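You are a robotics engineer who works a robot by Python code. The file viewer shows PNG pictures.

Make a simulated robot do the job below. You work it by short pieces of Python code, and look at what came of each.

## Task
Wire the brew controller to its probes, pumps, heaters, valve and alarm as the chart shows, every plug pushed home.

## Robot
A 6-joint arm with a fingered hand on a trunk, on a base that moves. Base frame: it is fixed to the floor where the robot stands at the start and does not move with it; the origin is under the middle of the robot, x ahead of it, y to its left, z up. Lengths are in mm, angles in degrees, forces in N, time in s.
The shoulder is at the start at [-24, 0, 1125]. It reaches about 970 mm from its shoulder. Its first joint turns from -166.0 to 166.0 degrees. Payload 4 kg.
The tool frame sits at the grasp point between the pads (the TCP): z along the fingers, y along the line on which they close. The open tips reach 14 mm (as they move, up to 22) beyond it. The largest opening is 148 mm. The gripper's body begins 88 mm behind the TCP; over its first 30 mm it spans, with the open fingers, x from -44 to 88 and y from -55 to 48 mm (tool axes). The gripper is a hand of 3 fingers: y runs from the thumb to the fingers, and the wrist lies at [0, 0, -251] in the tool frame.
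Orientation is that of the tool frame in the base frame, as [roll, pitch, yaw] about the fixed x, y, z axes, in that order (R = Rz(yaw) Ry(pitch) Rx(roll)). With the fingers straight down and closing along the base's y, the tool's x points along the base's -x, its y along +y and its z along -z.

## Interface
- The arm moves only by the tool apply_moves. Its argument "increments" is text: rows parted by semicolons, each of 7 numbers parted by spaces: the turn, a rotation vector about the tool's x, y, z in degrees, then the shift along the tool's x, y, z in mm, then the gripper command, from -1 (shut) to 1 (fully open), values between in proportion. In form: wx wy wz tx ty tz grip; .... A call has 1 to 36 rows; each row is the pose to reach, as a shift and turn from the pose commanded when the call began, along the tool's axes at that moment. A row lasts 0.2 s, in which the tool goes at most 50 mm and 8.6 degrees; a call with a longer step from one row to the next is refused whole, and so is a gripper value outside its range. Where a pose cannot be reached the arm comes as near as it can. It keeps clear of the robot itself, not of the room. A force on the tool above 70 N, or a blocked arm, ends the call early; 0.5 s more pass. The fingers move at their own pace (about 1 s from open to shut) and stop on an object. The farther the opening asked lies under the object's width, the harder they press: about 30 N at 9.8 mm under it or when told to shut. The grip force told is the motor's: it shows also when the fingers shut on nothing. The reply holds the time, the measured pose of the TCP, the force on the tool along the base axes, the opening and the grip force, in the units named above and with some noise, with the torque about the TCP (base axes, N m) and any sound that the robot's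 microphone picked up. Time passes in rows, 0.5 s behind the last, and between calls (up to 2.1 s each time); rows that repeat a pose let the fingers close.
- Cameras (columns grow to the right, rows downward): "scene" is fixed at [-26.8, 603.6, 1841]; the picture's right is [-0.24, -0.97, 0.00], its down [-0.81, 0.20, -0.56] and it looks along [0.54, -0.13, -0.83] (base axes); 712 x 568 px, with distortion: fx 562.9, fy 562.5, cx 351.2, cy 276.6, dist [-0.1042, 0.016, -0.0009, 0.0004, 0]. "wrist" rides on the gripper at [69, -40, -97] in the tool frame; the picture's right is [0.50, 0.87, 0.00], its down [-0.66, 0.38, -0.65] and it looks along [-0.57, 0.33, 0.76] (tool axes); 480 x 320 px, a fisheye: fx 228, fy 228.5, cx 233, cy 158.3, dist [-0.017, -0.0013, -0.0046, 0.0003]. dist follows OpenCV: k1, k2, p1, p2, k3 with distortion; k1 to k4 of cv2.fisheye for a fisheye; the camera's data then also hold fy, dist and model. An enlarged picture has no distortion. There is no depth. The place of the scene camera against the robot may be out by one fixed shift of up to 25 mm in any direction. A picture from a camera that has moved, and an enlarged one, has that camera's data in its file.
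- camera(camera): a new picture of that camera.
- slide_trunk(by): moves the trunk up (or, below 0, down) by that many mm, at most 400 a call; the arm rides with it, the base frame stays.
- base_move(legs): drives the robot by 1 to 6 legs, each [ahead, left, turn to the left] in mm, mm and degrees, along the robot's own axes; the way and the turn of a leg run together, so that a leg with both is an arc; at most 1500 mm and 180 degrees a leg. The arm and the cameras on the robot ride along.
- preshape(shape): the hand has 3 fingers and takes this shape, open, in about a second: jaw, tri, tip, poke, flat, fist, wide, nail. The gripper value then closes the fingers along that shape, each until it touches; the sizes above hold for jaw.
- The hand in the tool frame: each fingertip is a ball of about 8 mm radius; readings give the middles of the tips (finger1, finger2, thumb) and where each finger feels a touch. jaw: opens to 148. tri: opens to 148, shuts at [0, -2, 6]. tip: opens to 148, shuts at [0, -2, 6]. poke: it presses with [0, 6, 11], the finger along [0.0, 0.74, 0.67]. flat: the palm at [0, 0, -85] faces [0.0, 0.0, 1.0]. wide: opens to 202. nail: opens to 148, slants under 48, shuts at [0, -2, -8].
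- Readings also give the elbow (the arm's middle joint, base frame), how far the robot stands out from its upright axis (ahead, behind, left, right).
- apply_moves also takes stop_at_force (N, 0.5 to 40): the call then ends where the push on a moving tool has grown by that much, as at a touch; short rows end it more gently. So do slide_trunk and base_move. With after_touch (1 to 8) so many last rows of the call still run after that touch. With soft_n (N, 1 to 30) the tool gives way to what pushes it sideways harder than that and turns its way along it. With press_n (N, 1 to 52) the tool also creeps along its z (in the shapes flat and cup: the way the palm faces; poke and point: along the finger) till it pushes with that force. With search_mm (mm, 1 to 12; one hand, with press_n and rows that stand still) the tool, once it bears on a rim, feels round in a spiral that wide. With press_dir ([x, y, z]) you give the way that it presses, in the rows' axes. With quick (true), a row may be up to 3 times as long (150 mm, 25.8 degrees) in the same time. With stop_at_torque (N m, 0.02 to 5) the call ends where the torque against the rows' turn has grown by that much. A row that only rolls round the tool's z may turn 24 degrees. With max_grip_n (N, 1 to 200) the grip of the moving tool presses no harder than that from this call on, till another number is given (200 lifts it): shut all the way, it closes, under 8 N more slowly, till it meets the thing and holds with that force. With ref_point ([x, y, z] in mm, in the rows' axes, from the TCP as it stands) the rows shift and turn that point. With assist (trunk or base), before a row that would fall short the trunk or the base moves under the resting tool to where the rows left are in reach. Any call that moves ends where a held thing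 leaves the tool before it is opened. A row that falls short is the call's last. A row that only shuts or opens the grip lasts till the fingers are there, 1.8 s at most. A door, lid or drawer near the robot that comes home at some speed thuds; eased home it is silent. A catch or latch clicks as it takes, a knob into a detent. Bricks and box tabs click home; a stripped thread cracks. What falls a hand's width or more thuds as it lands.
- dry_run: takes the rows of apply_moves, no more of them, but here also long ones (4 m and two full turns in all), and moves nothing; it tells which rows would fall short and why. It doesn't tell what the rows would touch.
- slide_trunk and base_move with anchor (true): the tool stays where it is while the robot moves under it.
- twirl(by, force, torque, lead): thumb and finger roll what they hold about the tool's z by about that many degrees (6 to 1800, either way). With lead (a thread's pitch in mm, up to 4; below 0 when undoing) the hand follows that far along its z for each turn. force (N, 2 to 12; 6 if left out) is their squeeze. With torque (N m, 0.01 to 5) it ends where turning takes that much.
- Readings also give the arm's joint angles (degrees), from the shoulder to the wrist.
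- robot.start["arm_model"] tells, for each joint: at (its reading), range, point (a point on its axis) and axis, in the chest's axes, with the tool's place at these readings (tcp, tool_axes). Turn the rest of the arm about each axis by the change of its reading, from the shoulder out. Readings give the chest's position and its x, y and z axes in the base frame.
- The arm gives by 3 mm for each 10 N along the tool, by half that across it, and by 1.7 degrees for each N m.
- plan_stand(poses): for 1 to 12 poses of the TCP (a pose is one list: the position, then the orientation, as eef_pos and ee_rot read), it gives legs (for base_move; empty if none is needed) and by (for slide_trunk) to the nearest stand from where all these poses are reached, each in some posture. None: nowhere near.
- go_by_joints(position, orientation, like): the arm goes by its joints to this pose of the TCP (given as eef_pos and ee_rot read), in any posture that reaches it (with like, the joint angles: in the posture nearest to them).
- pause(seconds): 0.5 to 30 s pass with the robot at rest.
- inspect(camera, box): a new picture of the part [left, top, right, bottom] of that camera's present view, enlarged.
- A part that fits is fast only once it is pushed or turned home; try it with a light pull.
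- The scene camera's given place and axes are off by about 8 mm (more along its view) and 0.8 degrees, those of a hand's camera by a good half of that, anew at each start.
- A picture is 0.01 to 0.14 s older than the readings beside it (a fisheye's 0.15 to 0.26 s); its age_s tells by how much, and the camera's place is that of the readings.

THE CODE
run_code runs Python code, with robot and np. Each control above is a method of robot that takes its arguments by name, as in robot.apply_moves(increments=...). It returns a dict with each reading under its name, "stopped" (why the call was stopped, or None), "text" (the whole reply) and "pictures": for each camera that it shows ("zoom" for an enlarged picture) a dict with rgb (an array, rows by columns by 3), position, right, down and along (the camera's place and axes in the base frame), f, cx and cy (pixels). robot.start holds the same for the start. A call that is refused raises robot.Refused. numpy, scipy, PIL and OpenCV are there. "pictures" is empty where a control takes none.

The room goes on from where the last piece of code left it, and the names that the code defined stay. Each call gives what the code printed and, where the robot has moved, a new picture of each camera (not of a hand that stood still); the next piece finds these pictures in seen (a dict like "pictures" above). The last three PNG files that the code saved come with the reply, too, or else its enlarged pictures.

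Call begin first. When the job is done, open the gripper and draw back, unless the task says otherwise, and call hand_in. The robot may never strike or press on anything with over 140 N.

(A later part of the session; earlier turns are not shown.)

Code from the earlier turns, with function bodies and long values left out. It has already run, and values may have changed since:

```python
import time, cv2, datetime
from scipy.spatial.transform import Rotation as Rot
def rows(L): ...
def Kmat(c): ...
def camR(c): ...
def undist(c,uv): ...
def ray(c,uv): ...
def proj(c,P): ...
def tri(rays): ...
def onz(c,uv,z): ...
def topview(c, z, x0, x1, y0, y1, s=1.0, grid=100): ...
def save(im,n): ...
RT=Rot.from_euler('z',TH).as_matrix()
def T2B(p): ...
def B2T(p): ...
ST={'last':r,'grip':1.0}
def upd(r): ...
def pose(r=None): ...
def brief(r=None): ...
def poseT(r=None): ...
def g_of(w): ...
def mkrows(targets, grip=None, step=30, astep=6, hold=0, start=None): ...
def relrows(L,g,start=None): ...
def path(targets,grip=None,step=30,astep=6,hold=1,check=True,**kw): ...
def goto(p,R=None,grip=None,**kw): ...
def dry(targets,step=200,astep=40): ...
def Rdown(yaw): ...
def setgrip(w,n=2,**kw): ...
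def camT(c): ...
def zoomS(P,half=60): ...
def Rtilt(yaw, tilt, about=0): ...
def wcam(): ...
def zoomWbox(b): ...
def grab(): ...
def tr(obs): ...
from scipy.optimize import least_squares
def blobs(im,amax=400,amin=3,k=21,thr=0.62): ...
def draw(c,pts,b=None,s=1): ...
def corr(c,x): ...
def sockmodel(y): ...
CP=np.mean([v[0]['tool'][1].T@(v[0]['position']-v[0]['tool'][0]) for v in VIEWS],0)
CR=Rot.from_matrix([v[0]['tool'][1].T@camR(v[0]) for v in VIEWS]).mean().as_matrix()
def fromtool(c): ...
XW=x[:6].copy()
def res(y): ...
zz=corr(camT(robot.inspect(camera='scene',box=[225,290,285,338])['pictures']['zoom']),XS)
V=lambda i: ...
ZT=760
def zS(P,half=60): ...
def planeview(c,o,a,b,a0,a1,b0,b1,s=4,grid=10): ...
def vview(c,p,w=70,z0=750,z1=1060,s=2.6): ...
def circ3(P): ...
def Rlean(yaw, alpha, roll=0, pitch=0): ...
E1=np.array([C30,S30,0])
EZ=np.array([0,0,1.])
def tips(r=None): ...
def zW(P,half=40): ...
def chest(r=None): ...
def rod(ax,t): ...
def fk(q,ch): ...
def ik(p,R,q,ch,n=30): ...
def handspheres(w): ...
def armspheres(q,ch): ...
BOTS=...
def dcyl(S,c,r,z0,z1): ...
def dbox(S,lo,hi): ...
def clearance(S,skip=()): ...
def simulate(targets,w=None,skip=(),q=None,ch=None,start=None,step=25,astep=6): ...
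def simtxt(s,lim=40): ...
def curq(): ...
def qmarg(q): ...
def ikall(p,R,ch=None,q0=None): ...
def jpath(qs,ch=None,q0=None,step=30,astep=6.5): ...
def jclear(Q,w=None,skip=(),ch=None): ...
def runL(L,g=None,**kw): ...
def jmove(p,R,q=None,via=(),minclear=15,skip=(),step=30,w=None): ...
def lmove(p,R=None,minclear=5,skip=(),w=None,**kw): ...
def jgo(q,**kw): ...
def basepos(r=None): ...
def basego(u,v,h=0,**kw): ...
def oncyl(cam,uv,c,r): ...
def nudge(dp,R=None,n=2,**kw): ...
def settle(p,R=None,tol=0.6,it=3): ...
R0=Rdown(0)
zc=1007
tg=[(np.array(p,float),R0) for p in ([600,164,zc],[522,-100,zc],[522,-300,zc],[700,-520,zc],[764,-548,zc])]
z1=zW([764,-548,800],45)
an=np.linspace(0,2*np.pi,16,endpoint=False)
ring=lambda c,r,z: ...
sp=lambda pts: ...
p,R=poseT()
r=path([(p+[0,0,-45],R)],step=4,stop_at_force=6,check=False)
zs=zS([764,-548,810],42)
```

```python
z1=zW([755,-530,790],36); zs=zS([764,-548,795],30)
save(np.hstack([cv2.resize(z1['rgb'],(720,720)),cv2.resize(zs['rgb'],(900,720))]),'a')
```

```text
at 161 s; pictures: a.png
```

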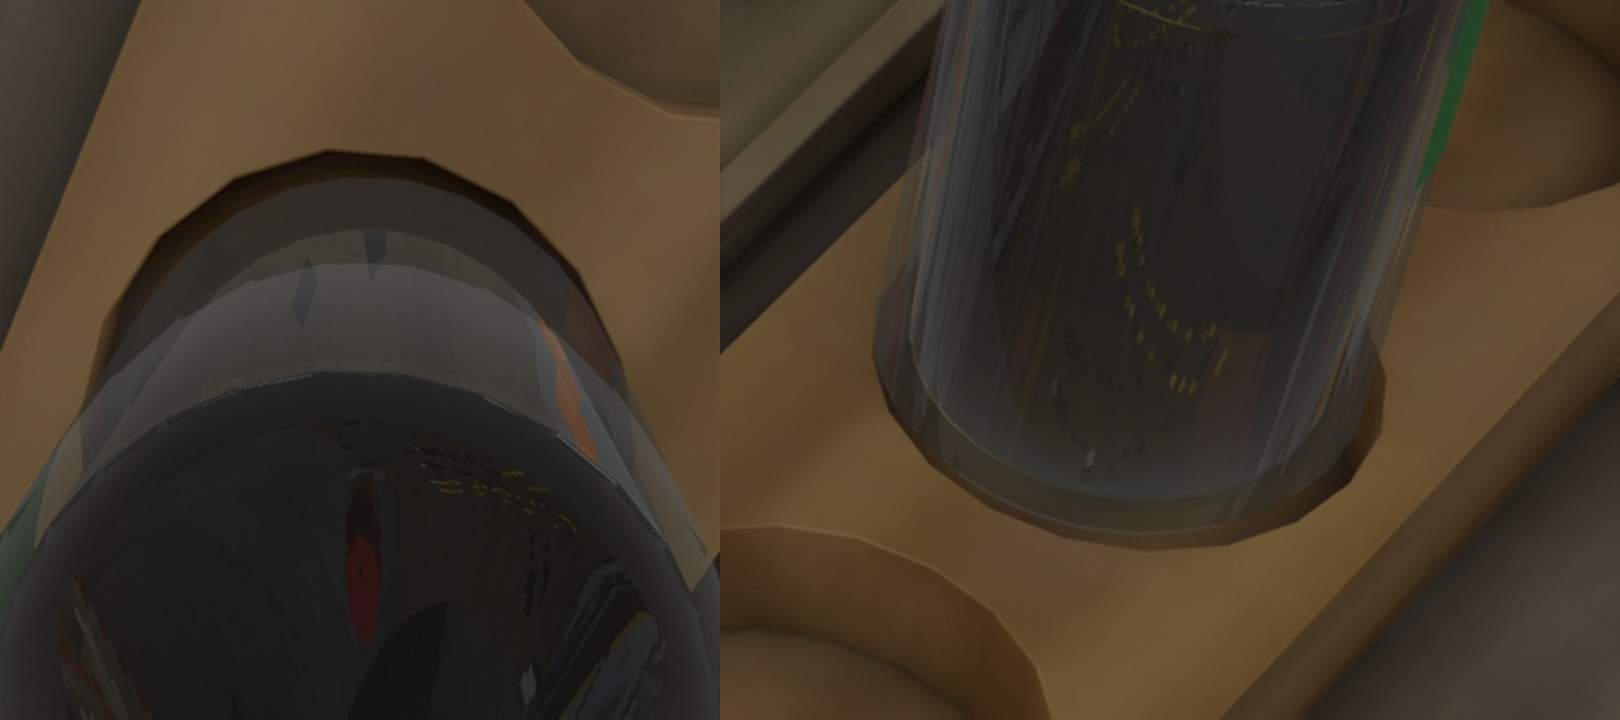

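```python
nudge([-2.5,0,1]); brief()
p,R=poseT(); r=path([(p+[0,0,-40],R)],step=4,stop_at_force=7,check=False); upd(robot.pause(seconds=0.6)); brief(); print(ST['last']['torque'])
```

```text
t 161.9 T-pos [ 762.89 -545.54  986.8 ] F [ 1.04  0.71 -9.9 ] w 36.6 gf 30.3 stop None J [29.6, 50.9, 0.0, 48.2, 3.9, 73.9, -30.3]
STOPPED: stopped in row 3: the force on the tool changed by as much as was asked; the commanded pose now lies on the row's line, as far along as the tool got
t 163.6 T-pos [ 764.04 -544.03  985.2 ] F [ 0.25 -0.19 -9.34] w 36.5 gf 29.6 stop None J [29.5, 50.7, 0.0, 48.7, 3.9, 73.7, -30.3]
[0.04, -0.1, 0.02]
at 164 s; pictures: scene, wrist
```

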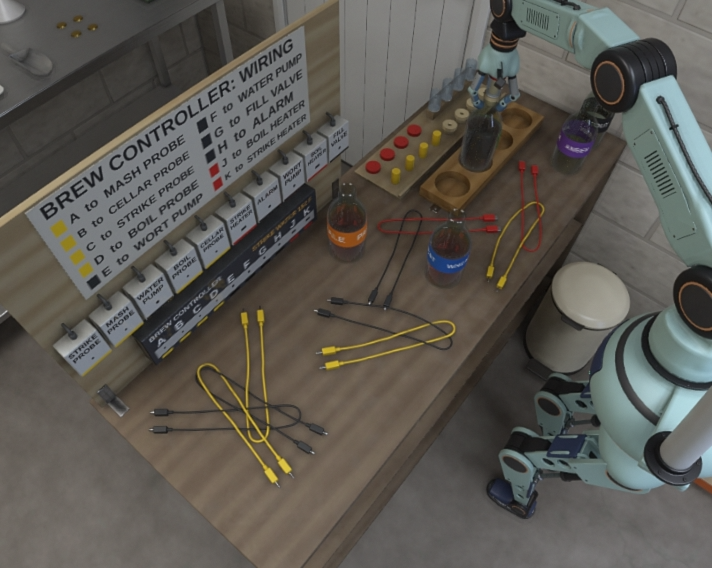

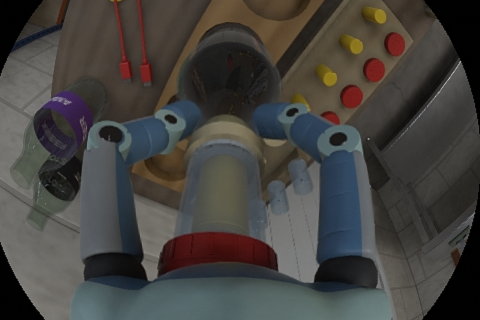

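```python
z1=zW([755,-530,790],36); zs=zS([764,-548,795],30)
save(np.hstack([cv2.resize(z1['rgb'],(720,720)),cv2.resize(zs['rgb'],(900,720))]),'a')
```

```text
at 164 s; pictures: a.png
```

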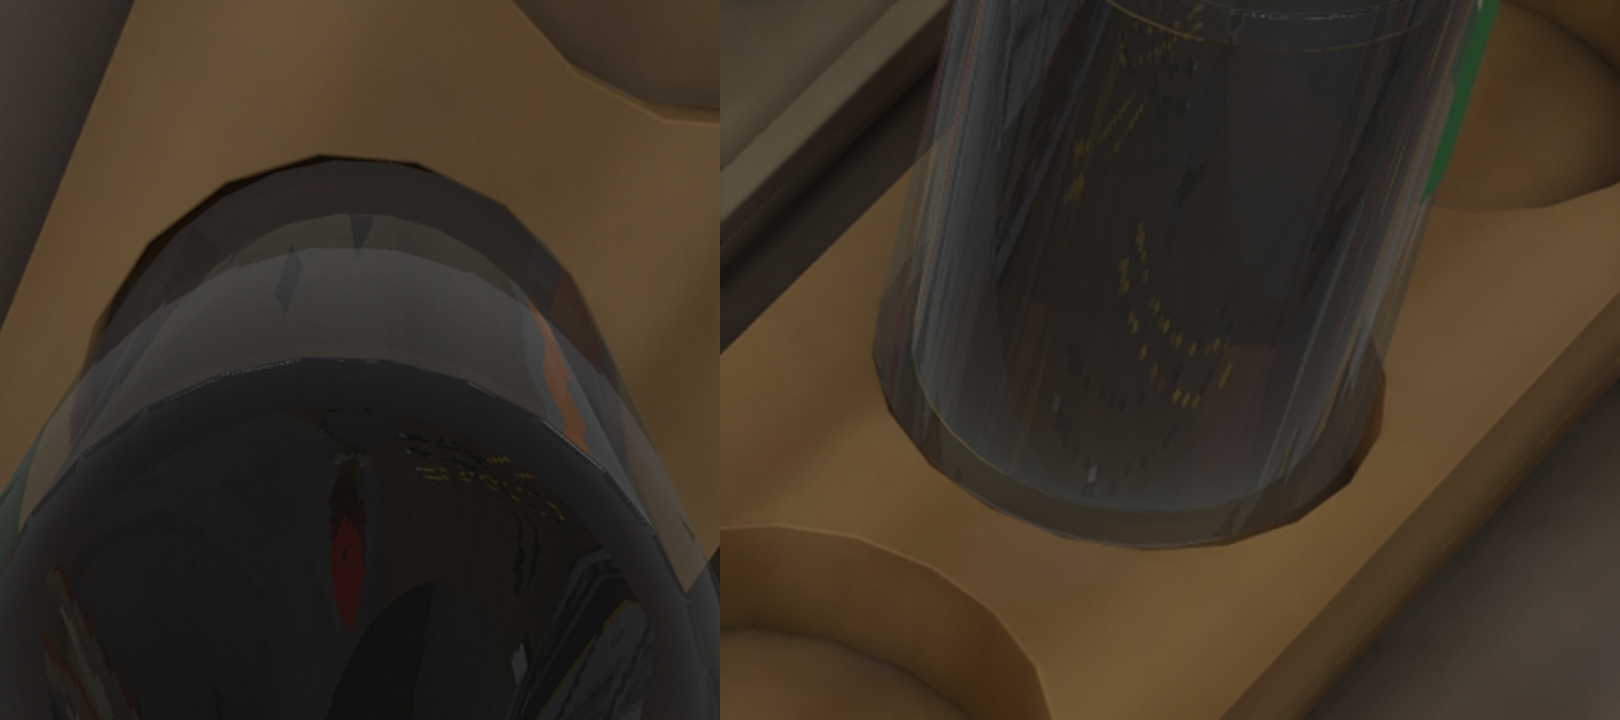

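```python
nudge([-0.8,-1.4,1.5]); brief()
p,R=poseT(); r=path([(p+[0,0,-40],R)],step=4,stop_at_force=7,check=False); upd(robot.pause(seconds=0.6)); brief(); print(ST['last']['torque'])
```

```text
t 164.5 T-pos [ 762.59 -545.94  984.6 ] F [  0.1   0.8 -10.7] w 36.5 gf 30.0 stop None J [29.7, 50.6, 0.0, 48.8, 4.0, 73.6, -30.5]
STOPPED: stopped in row 3: the force on the tool changed by as much as was asked; the commanded pose now lies on the row's line, as far along as the tool got
t 166.2 T-pos [ 761.44 -546.46  985.7 ] F [ 0.96  0.79 -8.13] w 36.5 gf 29.9 stop None J [29.7, 51.3, 0.0, 47.6, 3.8, 74.7, -30.4]
[0.08, -0.07, 0.04]
at 166 s; pictures: scene, wrist
```

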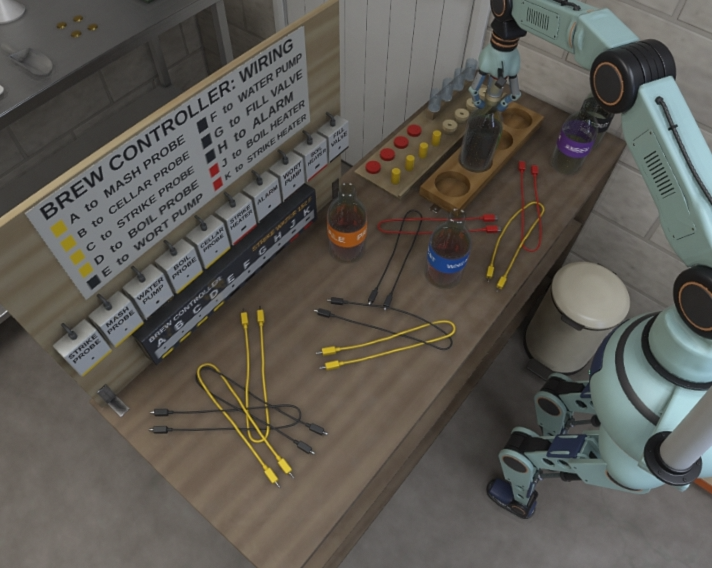

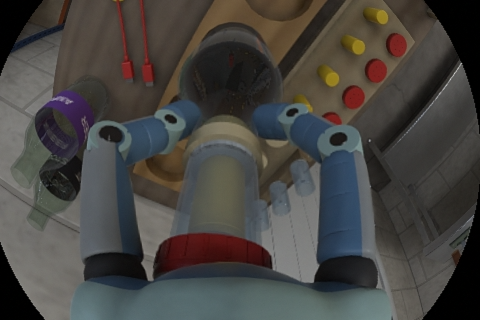

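```python
R0=Rdown(0); zc=1007
tg=[(np.array(p,float),R0) for p in ([761,-546,zc],[700,-520,zc],[522,-300,zc],[522,-100,zc],[560,150,995])]
print(simtxt(simulate(tg,skip=['lager'])))
path(tg,step=16); r=upd(robot.pause(seconds=0.6)); brief(); print(r['fingertips'],r['torque'])
basego(185,60,anchor=True); brief(); print(ST['last']['fingertips'])
```

```text
q [-45.  28.   0.  93.  -7.  54.  48.] err 0.0 jump 10 marg 18 clear {}
t 180.0 T-pos [558.65 149.82 993.4 ] F [  0.49   0.13 -10.77] w 36.2 gf 29.5 stop None J [-44.5, 27.6, 0.0, 93.3, -6.6, 53.6, 48.3]
[[20.8, 9.5, 5.0], [-16.3, 8.5, 5.1], [0.9, -29.8, 4.7]] [0.02, -0.05, 0.0]
base [189.34  61.55   0.  ] None
t 186.9 T-pos [558.69 153.18 994.7 ] F [ -0.88   0.17 -10.8 ] w 36.1 gf 29.8 stop None J [-13.0, 8.9, 0.0, 121.3, -2.6, 42.6, 15.0]
[[20.8, 9.5, 5.0], [-16.3, 8.5, 5.1], [0.9, -29.8, 4.7]]
at 187 s; pictures: scene, wrist
```

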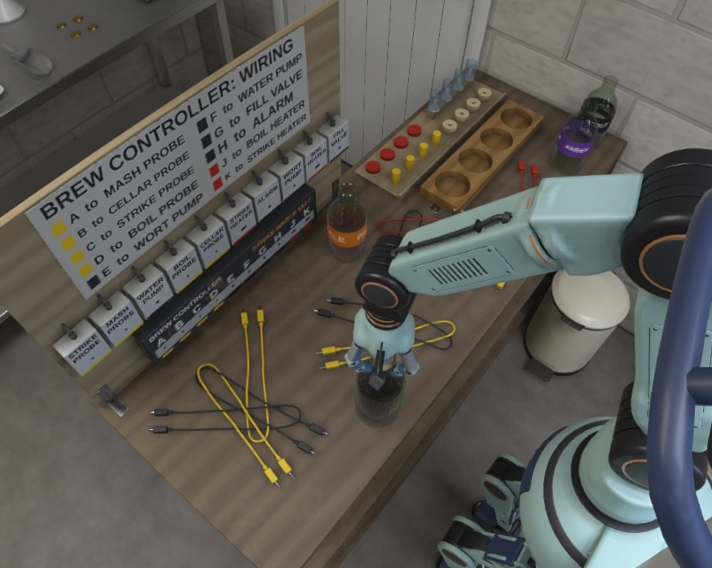

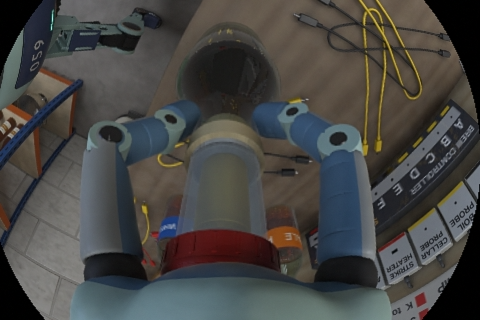

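```python
tg=[(np.array(p,float),R0) for p in ([550,300,990],[552,444,990],[552,444,966])]
print(simtxt(simulate(tg,skip=['lager'])))
path(tg,step=16); r=upd(robot.pause(seconds=0.8)); brief()
zs=zS([550,444,800],90); z1=zW([550,444,780],70)
save(np.hstack([cv2.resize(z1['rgb'],(571,571)),zs['rgb']]),'a')
```

```text
q [-45.  30.   0.  94.  -7.  51.  50.] err 0.0 jump 4 marg 27 clear {}
t 192.8 T-pos [551.69 444.49 964.4 ] F [ -0.18   0.25 -10.76] w 35.8 gf 29.4 stop None J [-45.4, 30.4, 0.0, 93.8, -7.0, 50.8, 49.7]
at 193 s; pictures: scene, wrist, a.png
```

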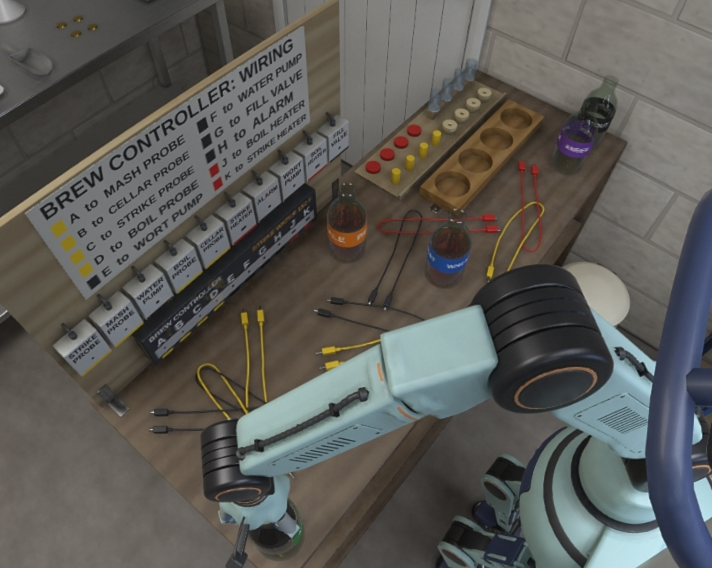

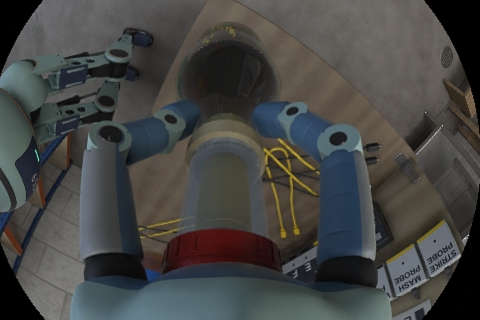

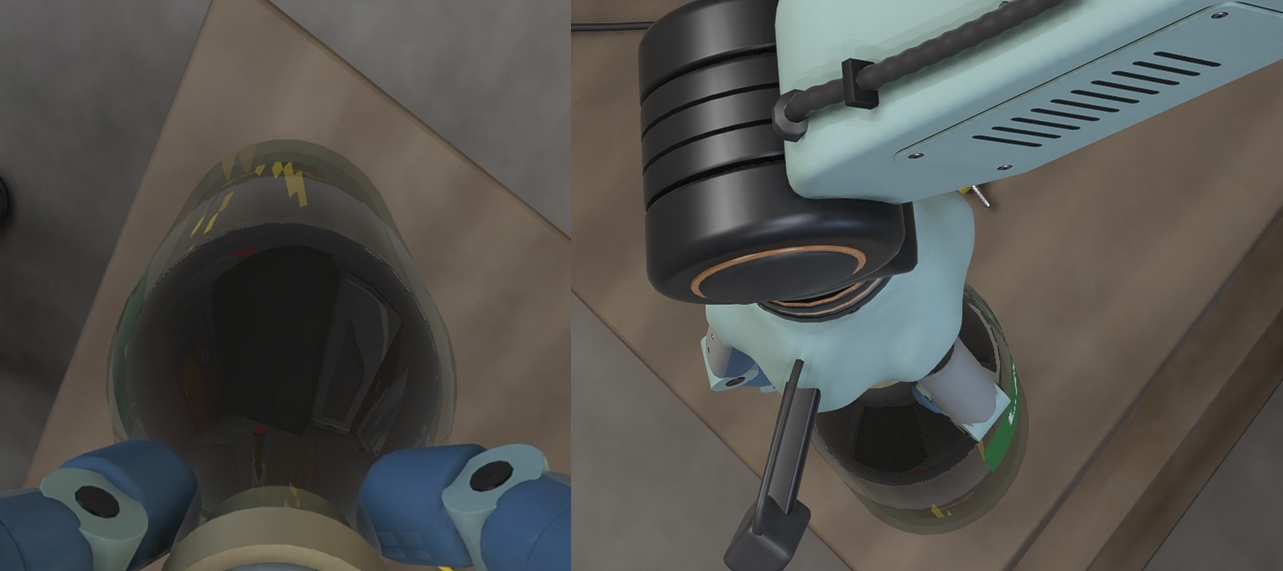

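```python
def force(t=0.5):
    r=upd(robot.pause(seconds=t)); return B2T(r['mean force'])
def rel(dp,n=1,hold=1,g=None,**kw):
    # pure shift from the commanded pose, table axes
    R=poseT()[1]; d=R.T@np.array(dp,float); g=ST['grip'] if g is None else g; ST['grip']=g
    L=[[0,0,0]+list(d*(i+1)/n)+[g] for i in range(n)]; L+=[L[-1]]*hold
    return upd(robot.apply_moves(increments=rows(L),**kw))
def setdown():
    r=rel([0,0,-24],n=12,hold=0,stop_at_force=6); print(r['stopped'])
    for i in range(8):
        f=force(); print(poseT()[0],f)
        if f[2]>-1.2: return True
        rel([0,0,-1.0])
    return False
rel([3,-3,0])
if setdown():
    setgrip(38,3); setgrip(46,3); setgrip(80,3); brief()
    p,R=poseT(); lmove(p+[0,0,125],skip=['lager'],step=15); upd(robot.pause(seconds=0.6))
    z1=zW([555,441,1000],70); save(cv2.resize(z1['rgb'],(720,720)),'a')
```

```text
stopped in row 7: the force on the tool changed by as much as was asked; the commanded pose now lies on the row's line, as far along as the tool got
[553.3  442.64 957.3 ] [-0.15  0.13 -8.51]
[553.21 440.7  956.9 ] [-0.18  0.53 -6.09]
[553.15 441.12 956.7 ] [-0.55  1.29 -3.41]
[553.21 441.2  956.5 ] [-1.16  1.65  0.11]
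t 204.9 T-pos [552.91 440.8  956.5 ] F [-0.34  0.08  0.34] w 80.0 gf 0.1 stop None J [-44.8, 31.1, 0.0, 94.1, -6.8, 49.8, 49.2]
at 208 s; pictures: scene, wrist, a.png
```

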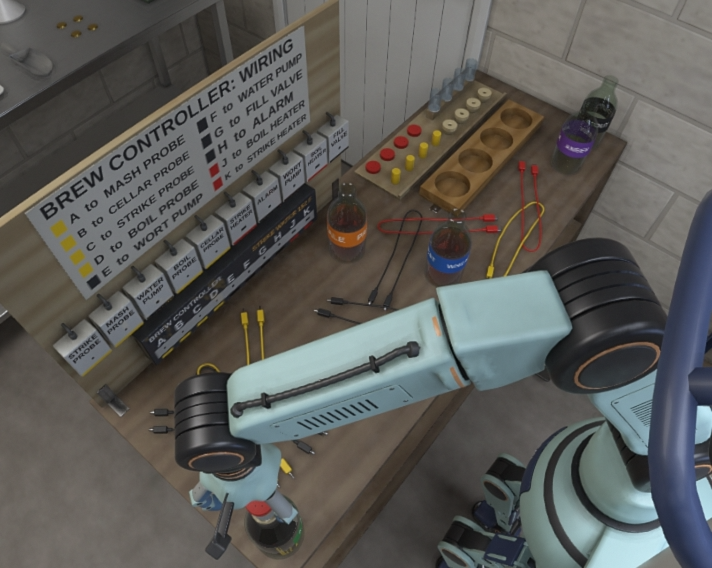

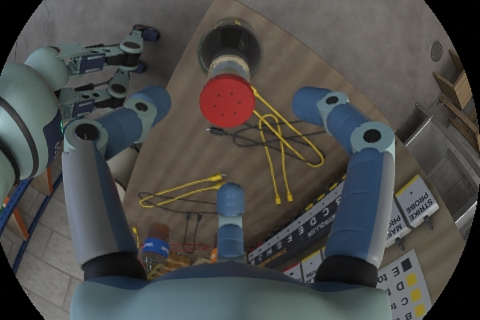

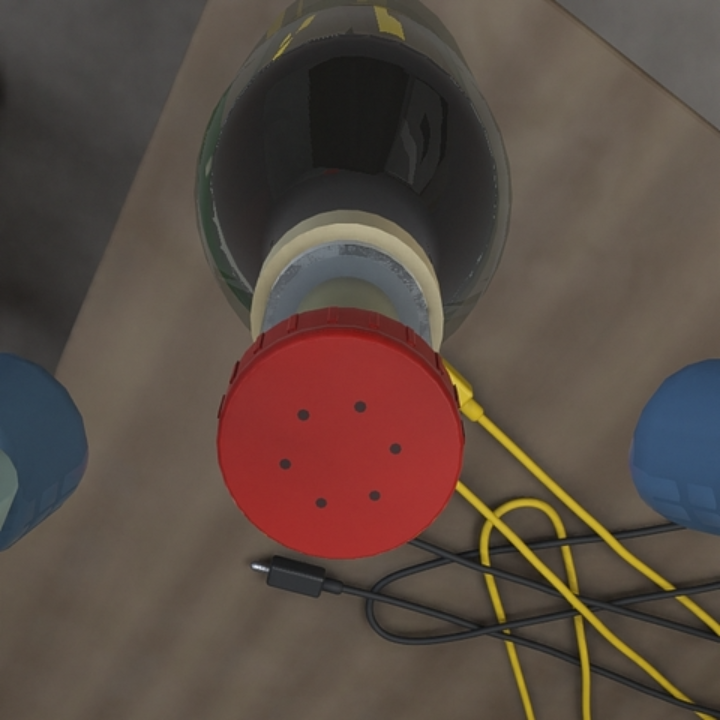

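```python
c=onz(z1,(340/1.5,455/1.5),1033); print(c); BOTS['lager'][:2]=c[:2]
def hs3(rs):
    S=[]
    for ph,rt in zip((30,150,270),rs):
        e=np.array([np.cos(np.radians(ph)),np.sin(np.radians(ph)),0])
        pts=[(rt,6),(29.5+(rt-18)*0.9,-13.5),(50+(rt-18)*0.4,-41),(38,-93)]
        for (r0,z0),(r1,z1_) in zip(pts[:-1],pts[1:]):
            for s in np.linspace(0,1,6)[:-1]: S.append(list(e*(r0+s*(r1-r0))+EZ*(z0+s*(z1_-z0)))+[8 if (s==0 and z0==6) else 9])
    return np.vstack([np.array(S),handspheres(20)[27:]])
for al in (35,45,55,65):
  for roll in (0,30,60):
    R=Rlean(0,al,roll); out=[]
    for rs in ([6,16,16],[22,22,22]):
        H=hs3(rs); pin=-E1*8+EZ*6
        S=np.c_[(H[:,:3]-pin)@R.T+np.array([-22,0,0])+Rot.from_euler('x',roll,degrees=True).apply([0,0,2]),H[:,3]]
        out+=[(-S[:,0]-S[:,3]).min()]+[min(dbox(S,[-28,sg*48-7,-6],[0,sg*48+7,6]).min(),dbox(S,[-40,sg*48-4,-4],[0,sg*48+4,4]).min()) for sg in (1,-1)]+[(S[:,2]-S[:,3]).min()]
    print(al,roll,'closed: panel,left,right,low',np.round(out[:4]),'open:',np.round(out[4:]))
```

```text
[ 548.8   444.27 1033.  ]
35 0 closed: panel,left,right,low [-4. 12. 12. -6.] open: [-11.   8.   8.  -8.]
35 30 closed: panel,left,right,low [ -4.  21.   1. -13.] open: [-11.  16.   0. -17.]
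35 60 closed: panel,left,right,low [ -4.  28.   6. -30.] open: [-11.  25.   6. -33.]
45 0 closed: panel,left,right,low [ 4. 11. 11. -6.] open: [-7.  7.  7. -8.]
45 30 closed: panel,left,right,low [  4.  21.   5. -14.] open: [ -7.  16.   3. -18.]
45 60 closed: panel,left,right,low [  4.  28.   7. -34.] open: [ -7.  25.   6. -36.]
55 0 closed: panel,left,right,low [ 6. 10. 10. -6.] open: [-3.  6.  6. -8.]
55 30 closed: panel,left,right,low [  6.  20.   8. -17.] open: [ -3.  15.   7. -19.]
55 60 closed: panel,left,right,low [  6.  28.   7. -38.] open: [ -3.  25.   6. -41.]
65 0 closed: panel,left,right,low [ 8.  9.  9. -6.] open: [ 1.  6.  6. -9.]
65 30 closed: panel,left,right,low [  8.  18.  11. -24.] open: [  1.  13.  11. -26.]
65 60 closed: panel,left,right,low [  8.  27.   7. -42.] open: [  1.  24.   6. -45.]
at 208 s; pictures: none, as the robot has not moved
```

```python
def cam_in_tool():
    c=corr(dict(position=CP,right=CR[:,0],down=CR[:,1],along=CR[:,2]),XW); return c['position'],camR(c)
CPc,CRc=cam_in_tool(); print(CPc)
def pinchpt(w): return -E1*(8+w/2)/2+EZ*6
PL=dict(c=np.array([882,143.]),yaw=-46)
al=52; Rg=Rlean(PL['yaw'],al)
a=np.array([np.cos(np.radians(PL['yaw'])),np.sin(np.radians(PL['yaw'])),0])
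pg=np.r_[PL['c'],ZT+8]-a*7-Rg@pinchpt(26)
ph=pg-a*55+[0,0,50]
for s in ikall(ph,Rg): print(s.round(0),simtxt(simulate([(pg,Rg)],w=26,q=s,start=(ph,Rg))))
print(jclear(ikall(ph,Rg)[:1],w=70))
```

```text
[  69.12  -39.33 -107.75]
[-25.  60.   0.  76. 100. -52.  12.] q [-20.  69.   0.  65.  99. -49.   9.] err 0.0 jump 4 marg 49 clear {'table': 0, 'ctrl': 38}
[ -25.   60.    0.   76.  -80.   52. -168.] q [ -20.   69.    0.   66.  -81.   49. -171.] err 0.0 jump 4 marg 1 clear {'table': 0, 'ctrl': 38}
{'lager': np.float64(109.90674005117589), 'pale': np.float64(237.96164000964154), 'wheat': np.float64(358.02684090043726), 'amber': np.float64(824.0455831192013), 'stout': np.float64(945.6689713009579), 'table': np.float64(41.355776809205395), 'board': np.float64(114.6794117777705), 'ctrl': np.float64(79.25491461692343), 'mods': np.float64(77.22988642608338), 'modcab': np.float64(116.70902741132036), 'rack': np.float64(533.7827615318578), 'tray': np.float64(491.80535382423926), 'airl': np.float64(789.7397259960559)}
at 208 s; pictures: none, as the robot has not moved
```

```python
def byjoints(p,R,q):
    r=robot.go_by_joints(position=[float(v) for v in T2B(p)],orientation=[float(v) for v in Rot.from_matrix(RT@R).as_euler('xyz',degrees=True)],like=[float(v) for v in q])
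    upd(r); 
    if r['stopped']: print('STOPPED',r['stopped'])
    return r
lmove([580,400,1100]); jmove([680,200,1100],Rdown(0)); setgrip(70)
pv=np.array([780,150,1020.]); qv=[s for s in ikall(pv,Rg) if s[5]<0][0]; print(qv,jclear(jpath([qv])))
r=byjoints(pv,Rg,qv); brief()
lmove(ph,Rg); settle(ph,Rg); upd(robot.pause(seconds=0.5)); brief()
z1=zW(np.r_[PL['c'],ZT+6],50); save(cv2.resize(z1['rgb'],(960,960),interpolation=cv2.INTER_CUBIC),'a')
```

```text
[-25.54  31.29   0.    97.83 105.56 -54.17   4.04] {'lager': np.float64(156.26076336803862), 'pale': np.float64(239.2582272325434), 'wheat': np.float64(313.9975884849723), 'amber': np.float64(824.0455831192013), 'stout': np.float64(945.6689713009579), 'table': np.float64(231.5002863374932), 'board': np.float64(78.85186421888352), 'ctrl': np.float64(166.877002468506), 'mods': np.float64(81.09862622723374), 'modcab': np.float64(78.31993817697769), 'rack': np.float64(537.1922434436766), 'tray': np.float64(497.76762560584774), 'airl': np.float64(780.7786485351252)}
t 215.2 T-pos [ 779.48  150.81 1020.1 ] F [ 0.58 -0.56  0.1 ] w 69.7 gf 0.0 stop None J [-25.7, 31.2, 0.0, 98.1, 105.4, -54.2, 4.4]
t 219.0 T-pos [840.23 186.18 830.9 ] F [-0.35  0.17 -0.2 ] w 69.7 gf 0.1 stop None J [-25.1, 60.0, 0.0, 75.8, 100.8, -52.1, 11.9]
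at 219 s; pictures: scene, wrist, a.png
```

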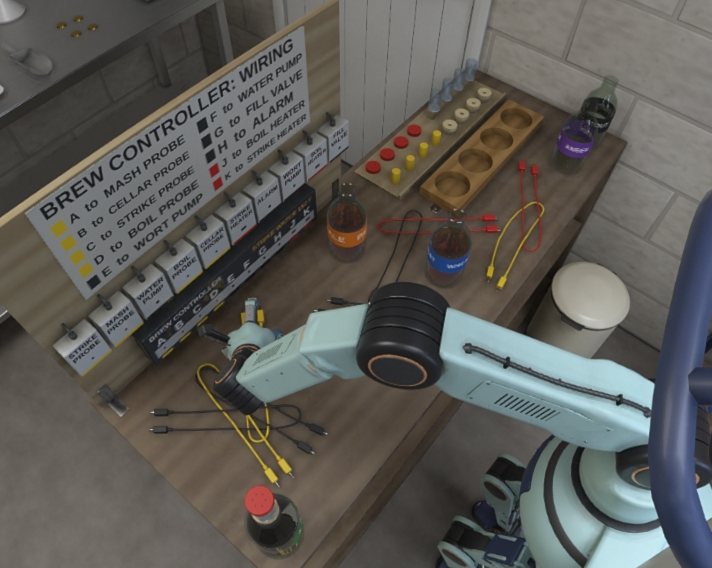

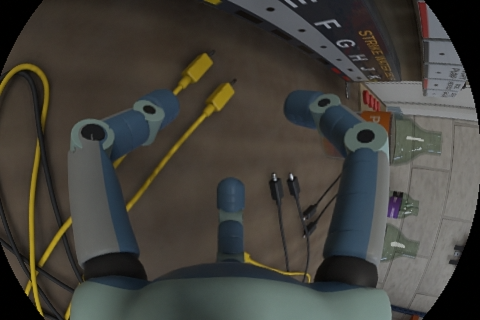

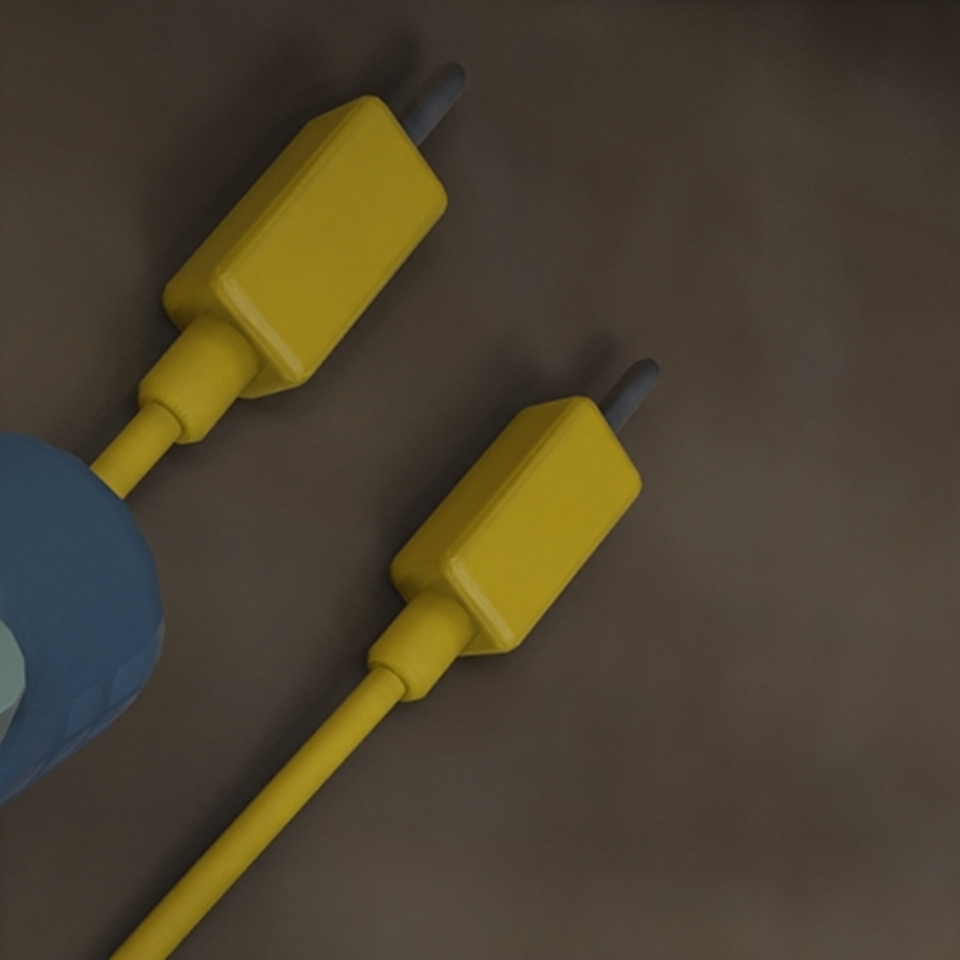

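```python
from scipy import ndimage as ndi
DIM={'y':dict(L=28,W=14,H=12,Lr=10,Dr=7.5,Lp=14,Dp=3.5),'k':dict(L=28,W=14,H=12,Lr=10,Dr=7.5,Lp=10,Dp=5.5),'r':dict(L=28,W=19,H=12,Lr=10,Dr=7.5,Lp=10,Dp=12,Hp=4.5)}
_sph=np.array([[np.cos(b)*np.cos(a_),np.cos(b)*np.sin(a_),np.sin(b)] for a_ in np.linspace(0,np.pi/2,4) for b in np.linspace(0,np.pi/2,4)])
_an=np.linspace(0,2*np.pi,20,endpoint=False)
def parts(D,rc=1.5):
    body=np.vstack([np.array([-D['L']/2,0,0])+(np.array([D['L']/2-rc,D['W']/2-rc,D['H']/2-rc])+_sph*rc)*[sx,sy,sz] for sx in (1,-1) for sy in (1,-1) for sz in (1,-1)])
    cyl=lambda x,r:np.c_[np.full(20,x),r*np.cos(_an),r*np.sin(_an)]
    rel_=np.vstack([cyl(-D['L'],D['Dr']/2),cyl(-D['L']-D['Lr']+0.7,D['Dr']/2),cyl(-D['L']-D['Lr'],D['Dr']/2-0.7)])
    cab=np.vstack([cyl(-D['L']-D['Lr'],2.6),cyl(-D['L']-D['Lr']-12,3.5)])
    if 'Hp' in D: pin=np.array([[x,sy*D['Dp']/2,sz*D['Hp']/2] for x in (0,D['Lp']) for sy in (1,-1) for sz in (1,-1)])
    else:
        r=D['Dp']/2; pin=np.vstack([cyl(0,r)]+[cyl(D['Lp']-r+r*np.sin(t),r*np.cos(t)) for t in (0,0.5,1.0,1.5)])
    return body,rel_,cab,pin
def hull(c,P):
    uv=proj(c,P).astype(np.float32); return cv2.convexHull(uv).reshape(-1,2).astype(float)
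def seg(im,col):
    f=cv2.GaussianBlur(im.astype(np.float32),(0,0),0.9); Rr,G,B=f[...,0],f[...,1],f[...,2]; s=Rr+G+B+10
    fin=((B-Rr)/s>0.075)|((G-Rr)/s>0.04)
    if col=='y': m=((Rr+G)/2-B)>0.5*((Rr+G)/2)+3
    elif col=='r': m=(Rr-(G+B)/2)>0.48*Rr+3
    else: m=((Rr-B)/s<0.035)&(f.max(2)<100)&~fin
    fin=ndi.binary_opening(fin,iterations=3); fin=ndi.binary_dilation(fin,iterations=4)
    m=ndi.binary_opening(ndi.binary_closing(m,iterations=1),iterations=1)
    return m,fin
DIRS=np.linspace(0,2*np.pi,48,endpoint=False)
def resample(h,n):
    # n points on the hull, by angle from its centre
    c=(h.max(0)+h.min(0))/2; d=np.c_[np.cos(np.linspace(0,2*np.pi,n,endpoint=False)),np.sin(np.linspace(0,2*np.pi,n,endpoint=False))]
    a=h-c; e=np.roll(h,-1,0)-h; nn=np.c_[e[:,1],-e[:,0]]; k=(nn*a).sum(1); nn*=np.sign(k)[:,None]; k=np.abs(k)
    t=np.where(d@nn.T>1e-9,k/np.maximum(d@nn.T,1e-9),1e9).min(1); return c+d*t[:,None]
def inside(h,P,m=2):
    h=h.astype(np.float32); return np.array([cv2.pointPolygonTest(h,(float(x_),float(y_)),True)>-m for x_,y_ in P])
class Obs:
    def __init__(s,c,col,mask=None):
        s.c=c; s.m,s.fin=seg(c['rgb'],col)
        if mask is not None: s.m=mask
        s.sd=ndi.distance_transform_edt(~s.m)-ndi.distance_transform_edt(s.m); s.sd-=0.5*np.sign(s.sd); s.sd=cv2.GaussianBlur(s.sd.astype(np.float32),(0,0),0.8)
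    def pts(s,p,R,D):
        H=[hull(s.c,Q@R.T+p) for Q in parts(D)]; return H,[resample(H[0],90),resample(H[1],36)]
    def valid(s,p,R,D):
        H,P=s.pts(p,R,D); v0=~inside(H[1],P[0])&~inside(H[3],P[0],3)&~inside(H[2],P[0]); v1=~inside(H[0],P[1])&~inside(H[2],P[1]); P=np.vstack(P); v=np.r_[v0,v1]
        h,w=s.m.shape; I=P.round().astype(int); ok=(I[:,0]>1)&(I[:,0]<w-2)&(I[:,1]>1)&(I[:,1]<h-2); I=np.clip(I,0,[w-1,h-1])
        return v&ok&~s.fin[I[:,1],I[:,0]]
    def res(s,p,R,D,v):
        P=np.vstack(s.pts(p,R,D)[1])[v]; return ndi.map_coordinates(s.sd,[P[:,1],P[:,0]],order=1,mode='nearest')
def showfit(c,p,R,D,s=1.5,extra=None):
    im=np.ascontiguousarray(cv2.resize(c['rgb'],None,fx=s,fy=s,interpolation=cv2.INTER_CUBIC))
    im=np.clip(im.astype(float)*1.5,0,255).astype(np.uint8)
    for i in (0,1,3): cv2.polylines(im,[(((hull(c,parts(D)[i]@R.T+p)+.5)*s-.5)*16).astype(np.int32)],True,(0,255,0),1,cv2.LINE_AA,4)
    if extra is not None:
        for uv in np.atleast_2d(proj(c,extra)): cv2.drawMarker(im,tuple(int(round((x+.5)*s-.5)) for x in uv),(255,0,255),cv2.MARKER_CROSS,9)
    return im
Rz=lambda d:Rot.from_euler('z',d,degrees=True).as_matrix()
def fitgen(obs,fun,x0,prior=None,scales=(8,3,1.5)):
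    x=np.array(x0,float)
    for fs in scales:
        Vs=[o.valid(*fun(x)) for o in obs]
        f=lambda x:np.r_[np.concatenate([o.res(*fun(x),v) for o,v in zip(obs,Vs)]),prior(x) if prior else []]
        s=least_squares(f,x,loss='cauchy',f_scale=fs,diff_step=None,x_scale=1.0,jac=lambda x:np.array([(f(x+0.05*e)-f(x-0.05*e))/0.1 for e in np.eye(len(x))]).T,max_nfev=25); x=s.x
    e=np.concatenate([o.res(*fun(x),v) for o,v in zip(obs,Vs)]); return x,np.median(np.abs(e)),(np.abs(e)<2).mean(),len(e)
o1=Obs(z1,'y'); o2=Obs(zz,'y')
fc=onz(z1,(600/2,450/2),ZT+9); print(fc)
def fun(x):
    D=dict(DIM['y']); D.update(L=x[3],W=x[4],H=x[5],Lr=x[6],Dr=x[7]); return np.array([x[0],x[1],ZT+D['H']/2]),Rz(x[2]),D
xa=fitgen([o1],fun,[fc[0],fc[1],-46,28,14,12,10,7.5]); print(xa)
xb=fitgen([o2],fun,[892,134,-46,28,14,12,10,7.5]); print(xb)
save(np.hstack([showfit(z1,*fun(xa[0]),s=1.5),showfit(zz,*fun(xb[0]),s=720/571)[:720]]),'a')
```

```text
[891.54 130.8  769.  ]
(array([892.75, 130.32, -43.4 ,  28.14,  13.11,  11.97,   9.52,   7.83]), np.float32(0.13450317), np.float64(1.0), 91)
(array([891.43, 132.44, -43.16,  27.2 ,  13.1 ,  12.76,   9.81,   7.79]), np.float32(0.23981912), np.float64(1.0), 93)
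at 219 s; pictures: a.png
```

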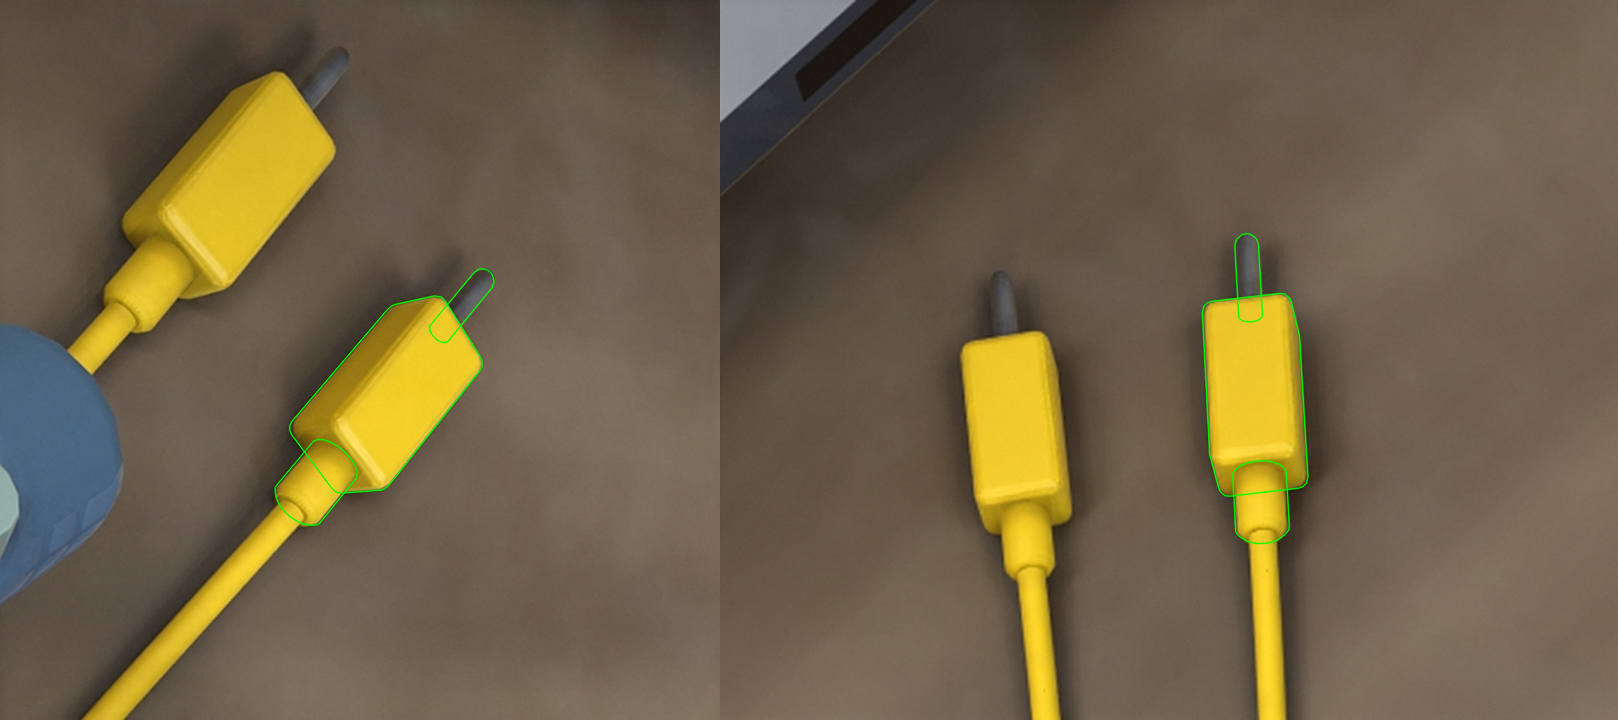

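```python
DIM['y'].update(L=28,W=13,H=12,Lr=9.6,Dr=7.8)
pf,Rp,D=fun(xa[0]); yaw=xa[0][2]; a=Rp[:,0]
Rg=Rlean(yaw,al); setgrip(28)
pg=np.r_[pf[:2],ZT+8]-a*22.5-Rg@pinchpt(28)
lmove(pg+[0,0,22],Rg); settle(pg+[0,0,16],Rg); brief()
r=rel([0,0,-22],n=11,hold=0,stop_at_force=2.5); print(r['stopped']); print(force()); brief(); print(tips(),pg)
z1=zW(poseT()[0]+a*8,50); o1=Obs(z1,'y')
def funT(x,col='y'): return np.array([x[0],x[1],ZT+DIM[col]['H']/2]),Rz(x[2]),DIM[col]
xa2=fitgen([o1],funT,xa[0][:3]); print(xa2)
save(showfit(z1,*funT(xa2[0]),s=2,extra=tips()),'a')
```

```text
t 223.8 T-pos [879.22 143.78 797.4 ] F [ 0.17  0.88 -0.1 ] w 27.3 gf 0.1 stop None J [-19.7, 65.2, 0.0, 70.4, 94.9, -46.9, 10.9]
stopped in row 10: the force on the tool changed by as much as was asked; the commanded pose now lies on the row's line, as far along as the tool got
[ 0.8  -0.52  2.32]
t 227.0 T-pos [877.54 144.05 782.3 ] F [ 0.8  -0.52  2.32] w 27.3 gf 0.0 stop None J [-19.6, 67.1, 0.0, 69.0, 94.6, -46.7, 11.5]
[[890.08 132.59 795.84]
 [862.73 131.89 770.62]
 [889.02 159.38 770.14]] [877.89 144.37 780.36]
(array([892.27, 130.89, -43.58]), np.float32(1.0367101), np.float64(0.9625), 80)
at 227 s; pictures: scene, wrist, a.png
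```

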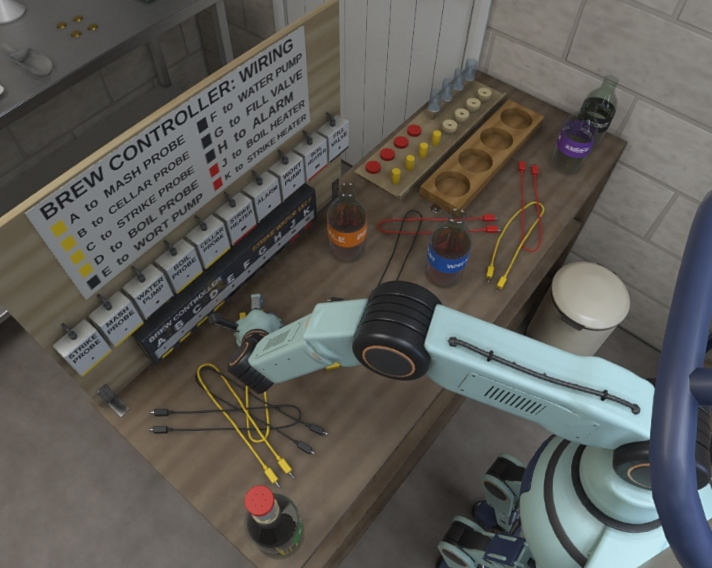

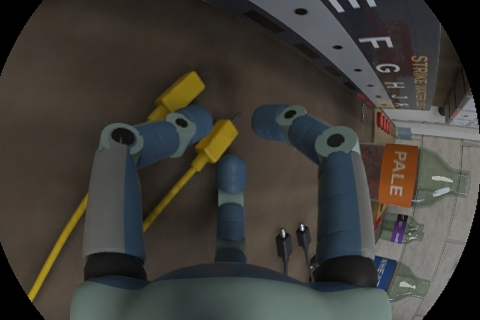

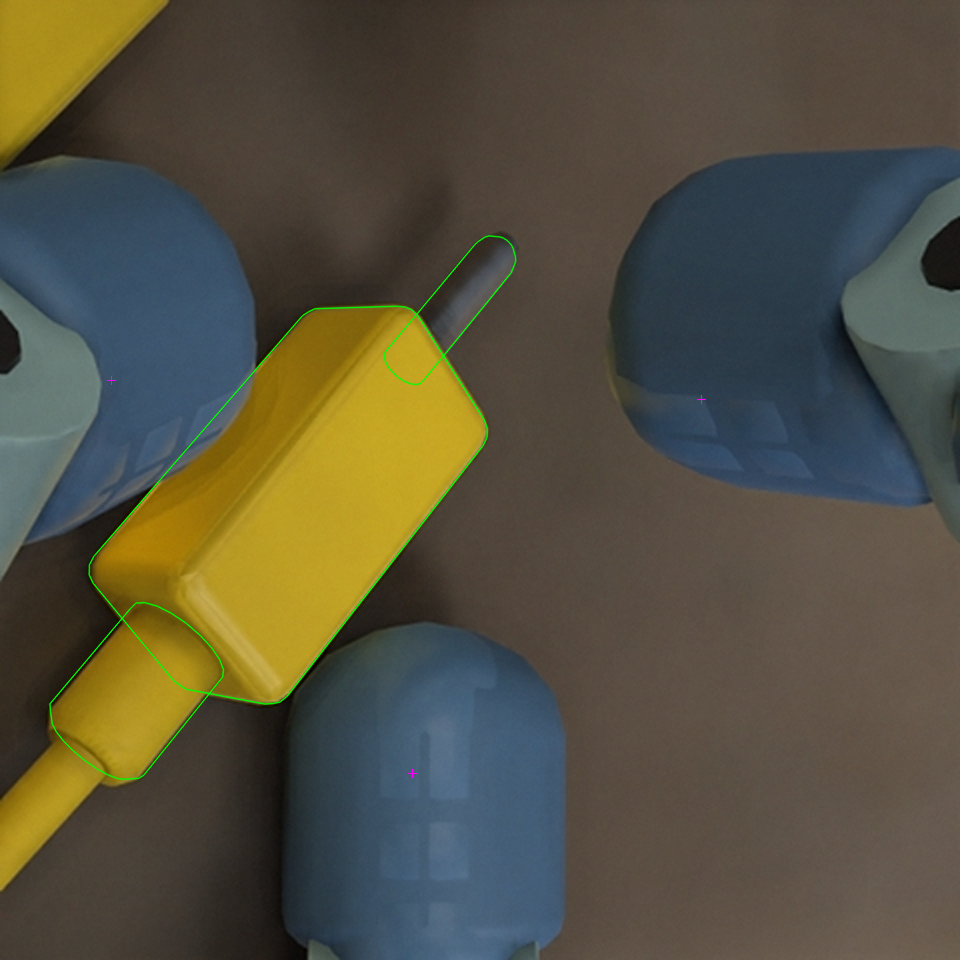

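```python
def fing(r=None):
    r=r or ST['last']; t=np.array(r['fingertips']); print('   r',np.linalg.norm(t[:,:2],axis=1).round(1),'z',t[:,2],'w',r['grip_width'],'gf',r['grip_force'],'touch',r.get('touch'),'F',B2T(r.get('mean force',r['ft_force'])),'tipz',tips(r)[:,2].round(1))
fing()
rel([0,0,-1.0],g=g_of(22),hold=3); fing()
rel([0,0,-0.7],g=g_of(17),hold=3); fing()
setgrip(12,4); fing()
z1=zW(poseT()[0]+a*8,50); save(cv2.resize(z1['rgb'],(720,720)),'a')
```

```text
r [21.1 21.8 21.9] z [5.  5.2 5.9] w 27.3 gf 0.0 touch [None, None, [-5.3, -23.2, 14.9]] F [ 0.8  -0.52  2.32] tipz [795.8 770.6 770.1]
   r [14.5 14.2 17. ] z [4.6 4.1 5.2] w 21.3 gf 1.5 touch [None, [-9.9, 1.3, 5.7], [-3.6, -11.3, 4.9]] F [-0.06  0.3   0.19] tipz [787.7 770.2 769.5]
   r [14.5 14.6 16.1] z [4.6 5.  5.1] w 18.8 gf 3.5 touch [None, [-9.0, 2.4, 5.4], [-2.9, -9.9, 5.3]] F [-0.08 -0.17  0.54] tipz [787.7 770.  769.3]
   r [ 4.7 12.4 14.3] z [1.1 4.  4.8] w 15.0 gf 7.8 touch [None, [-6.5, 2.7, 4.5], [-1.8, -9.3, 5.2]] F [-0.44  0.27  0.34] tipz [781.8 772.4 770.5]
at 231 s; pictures: scene, wrist, a.png
```

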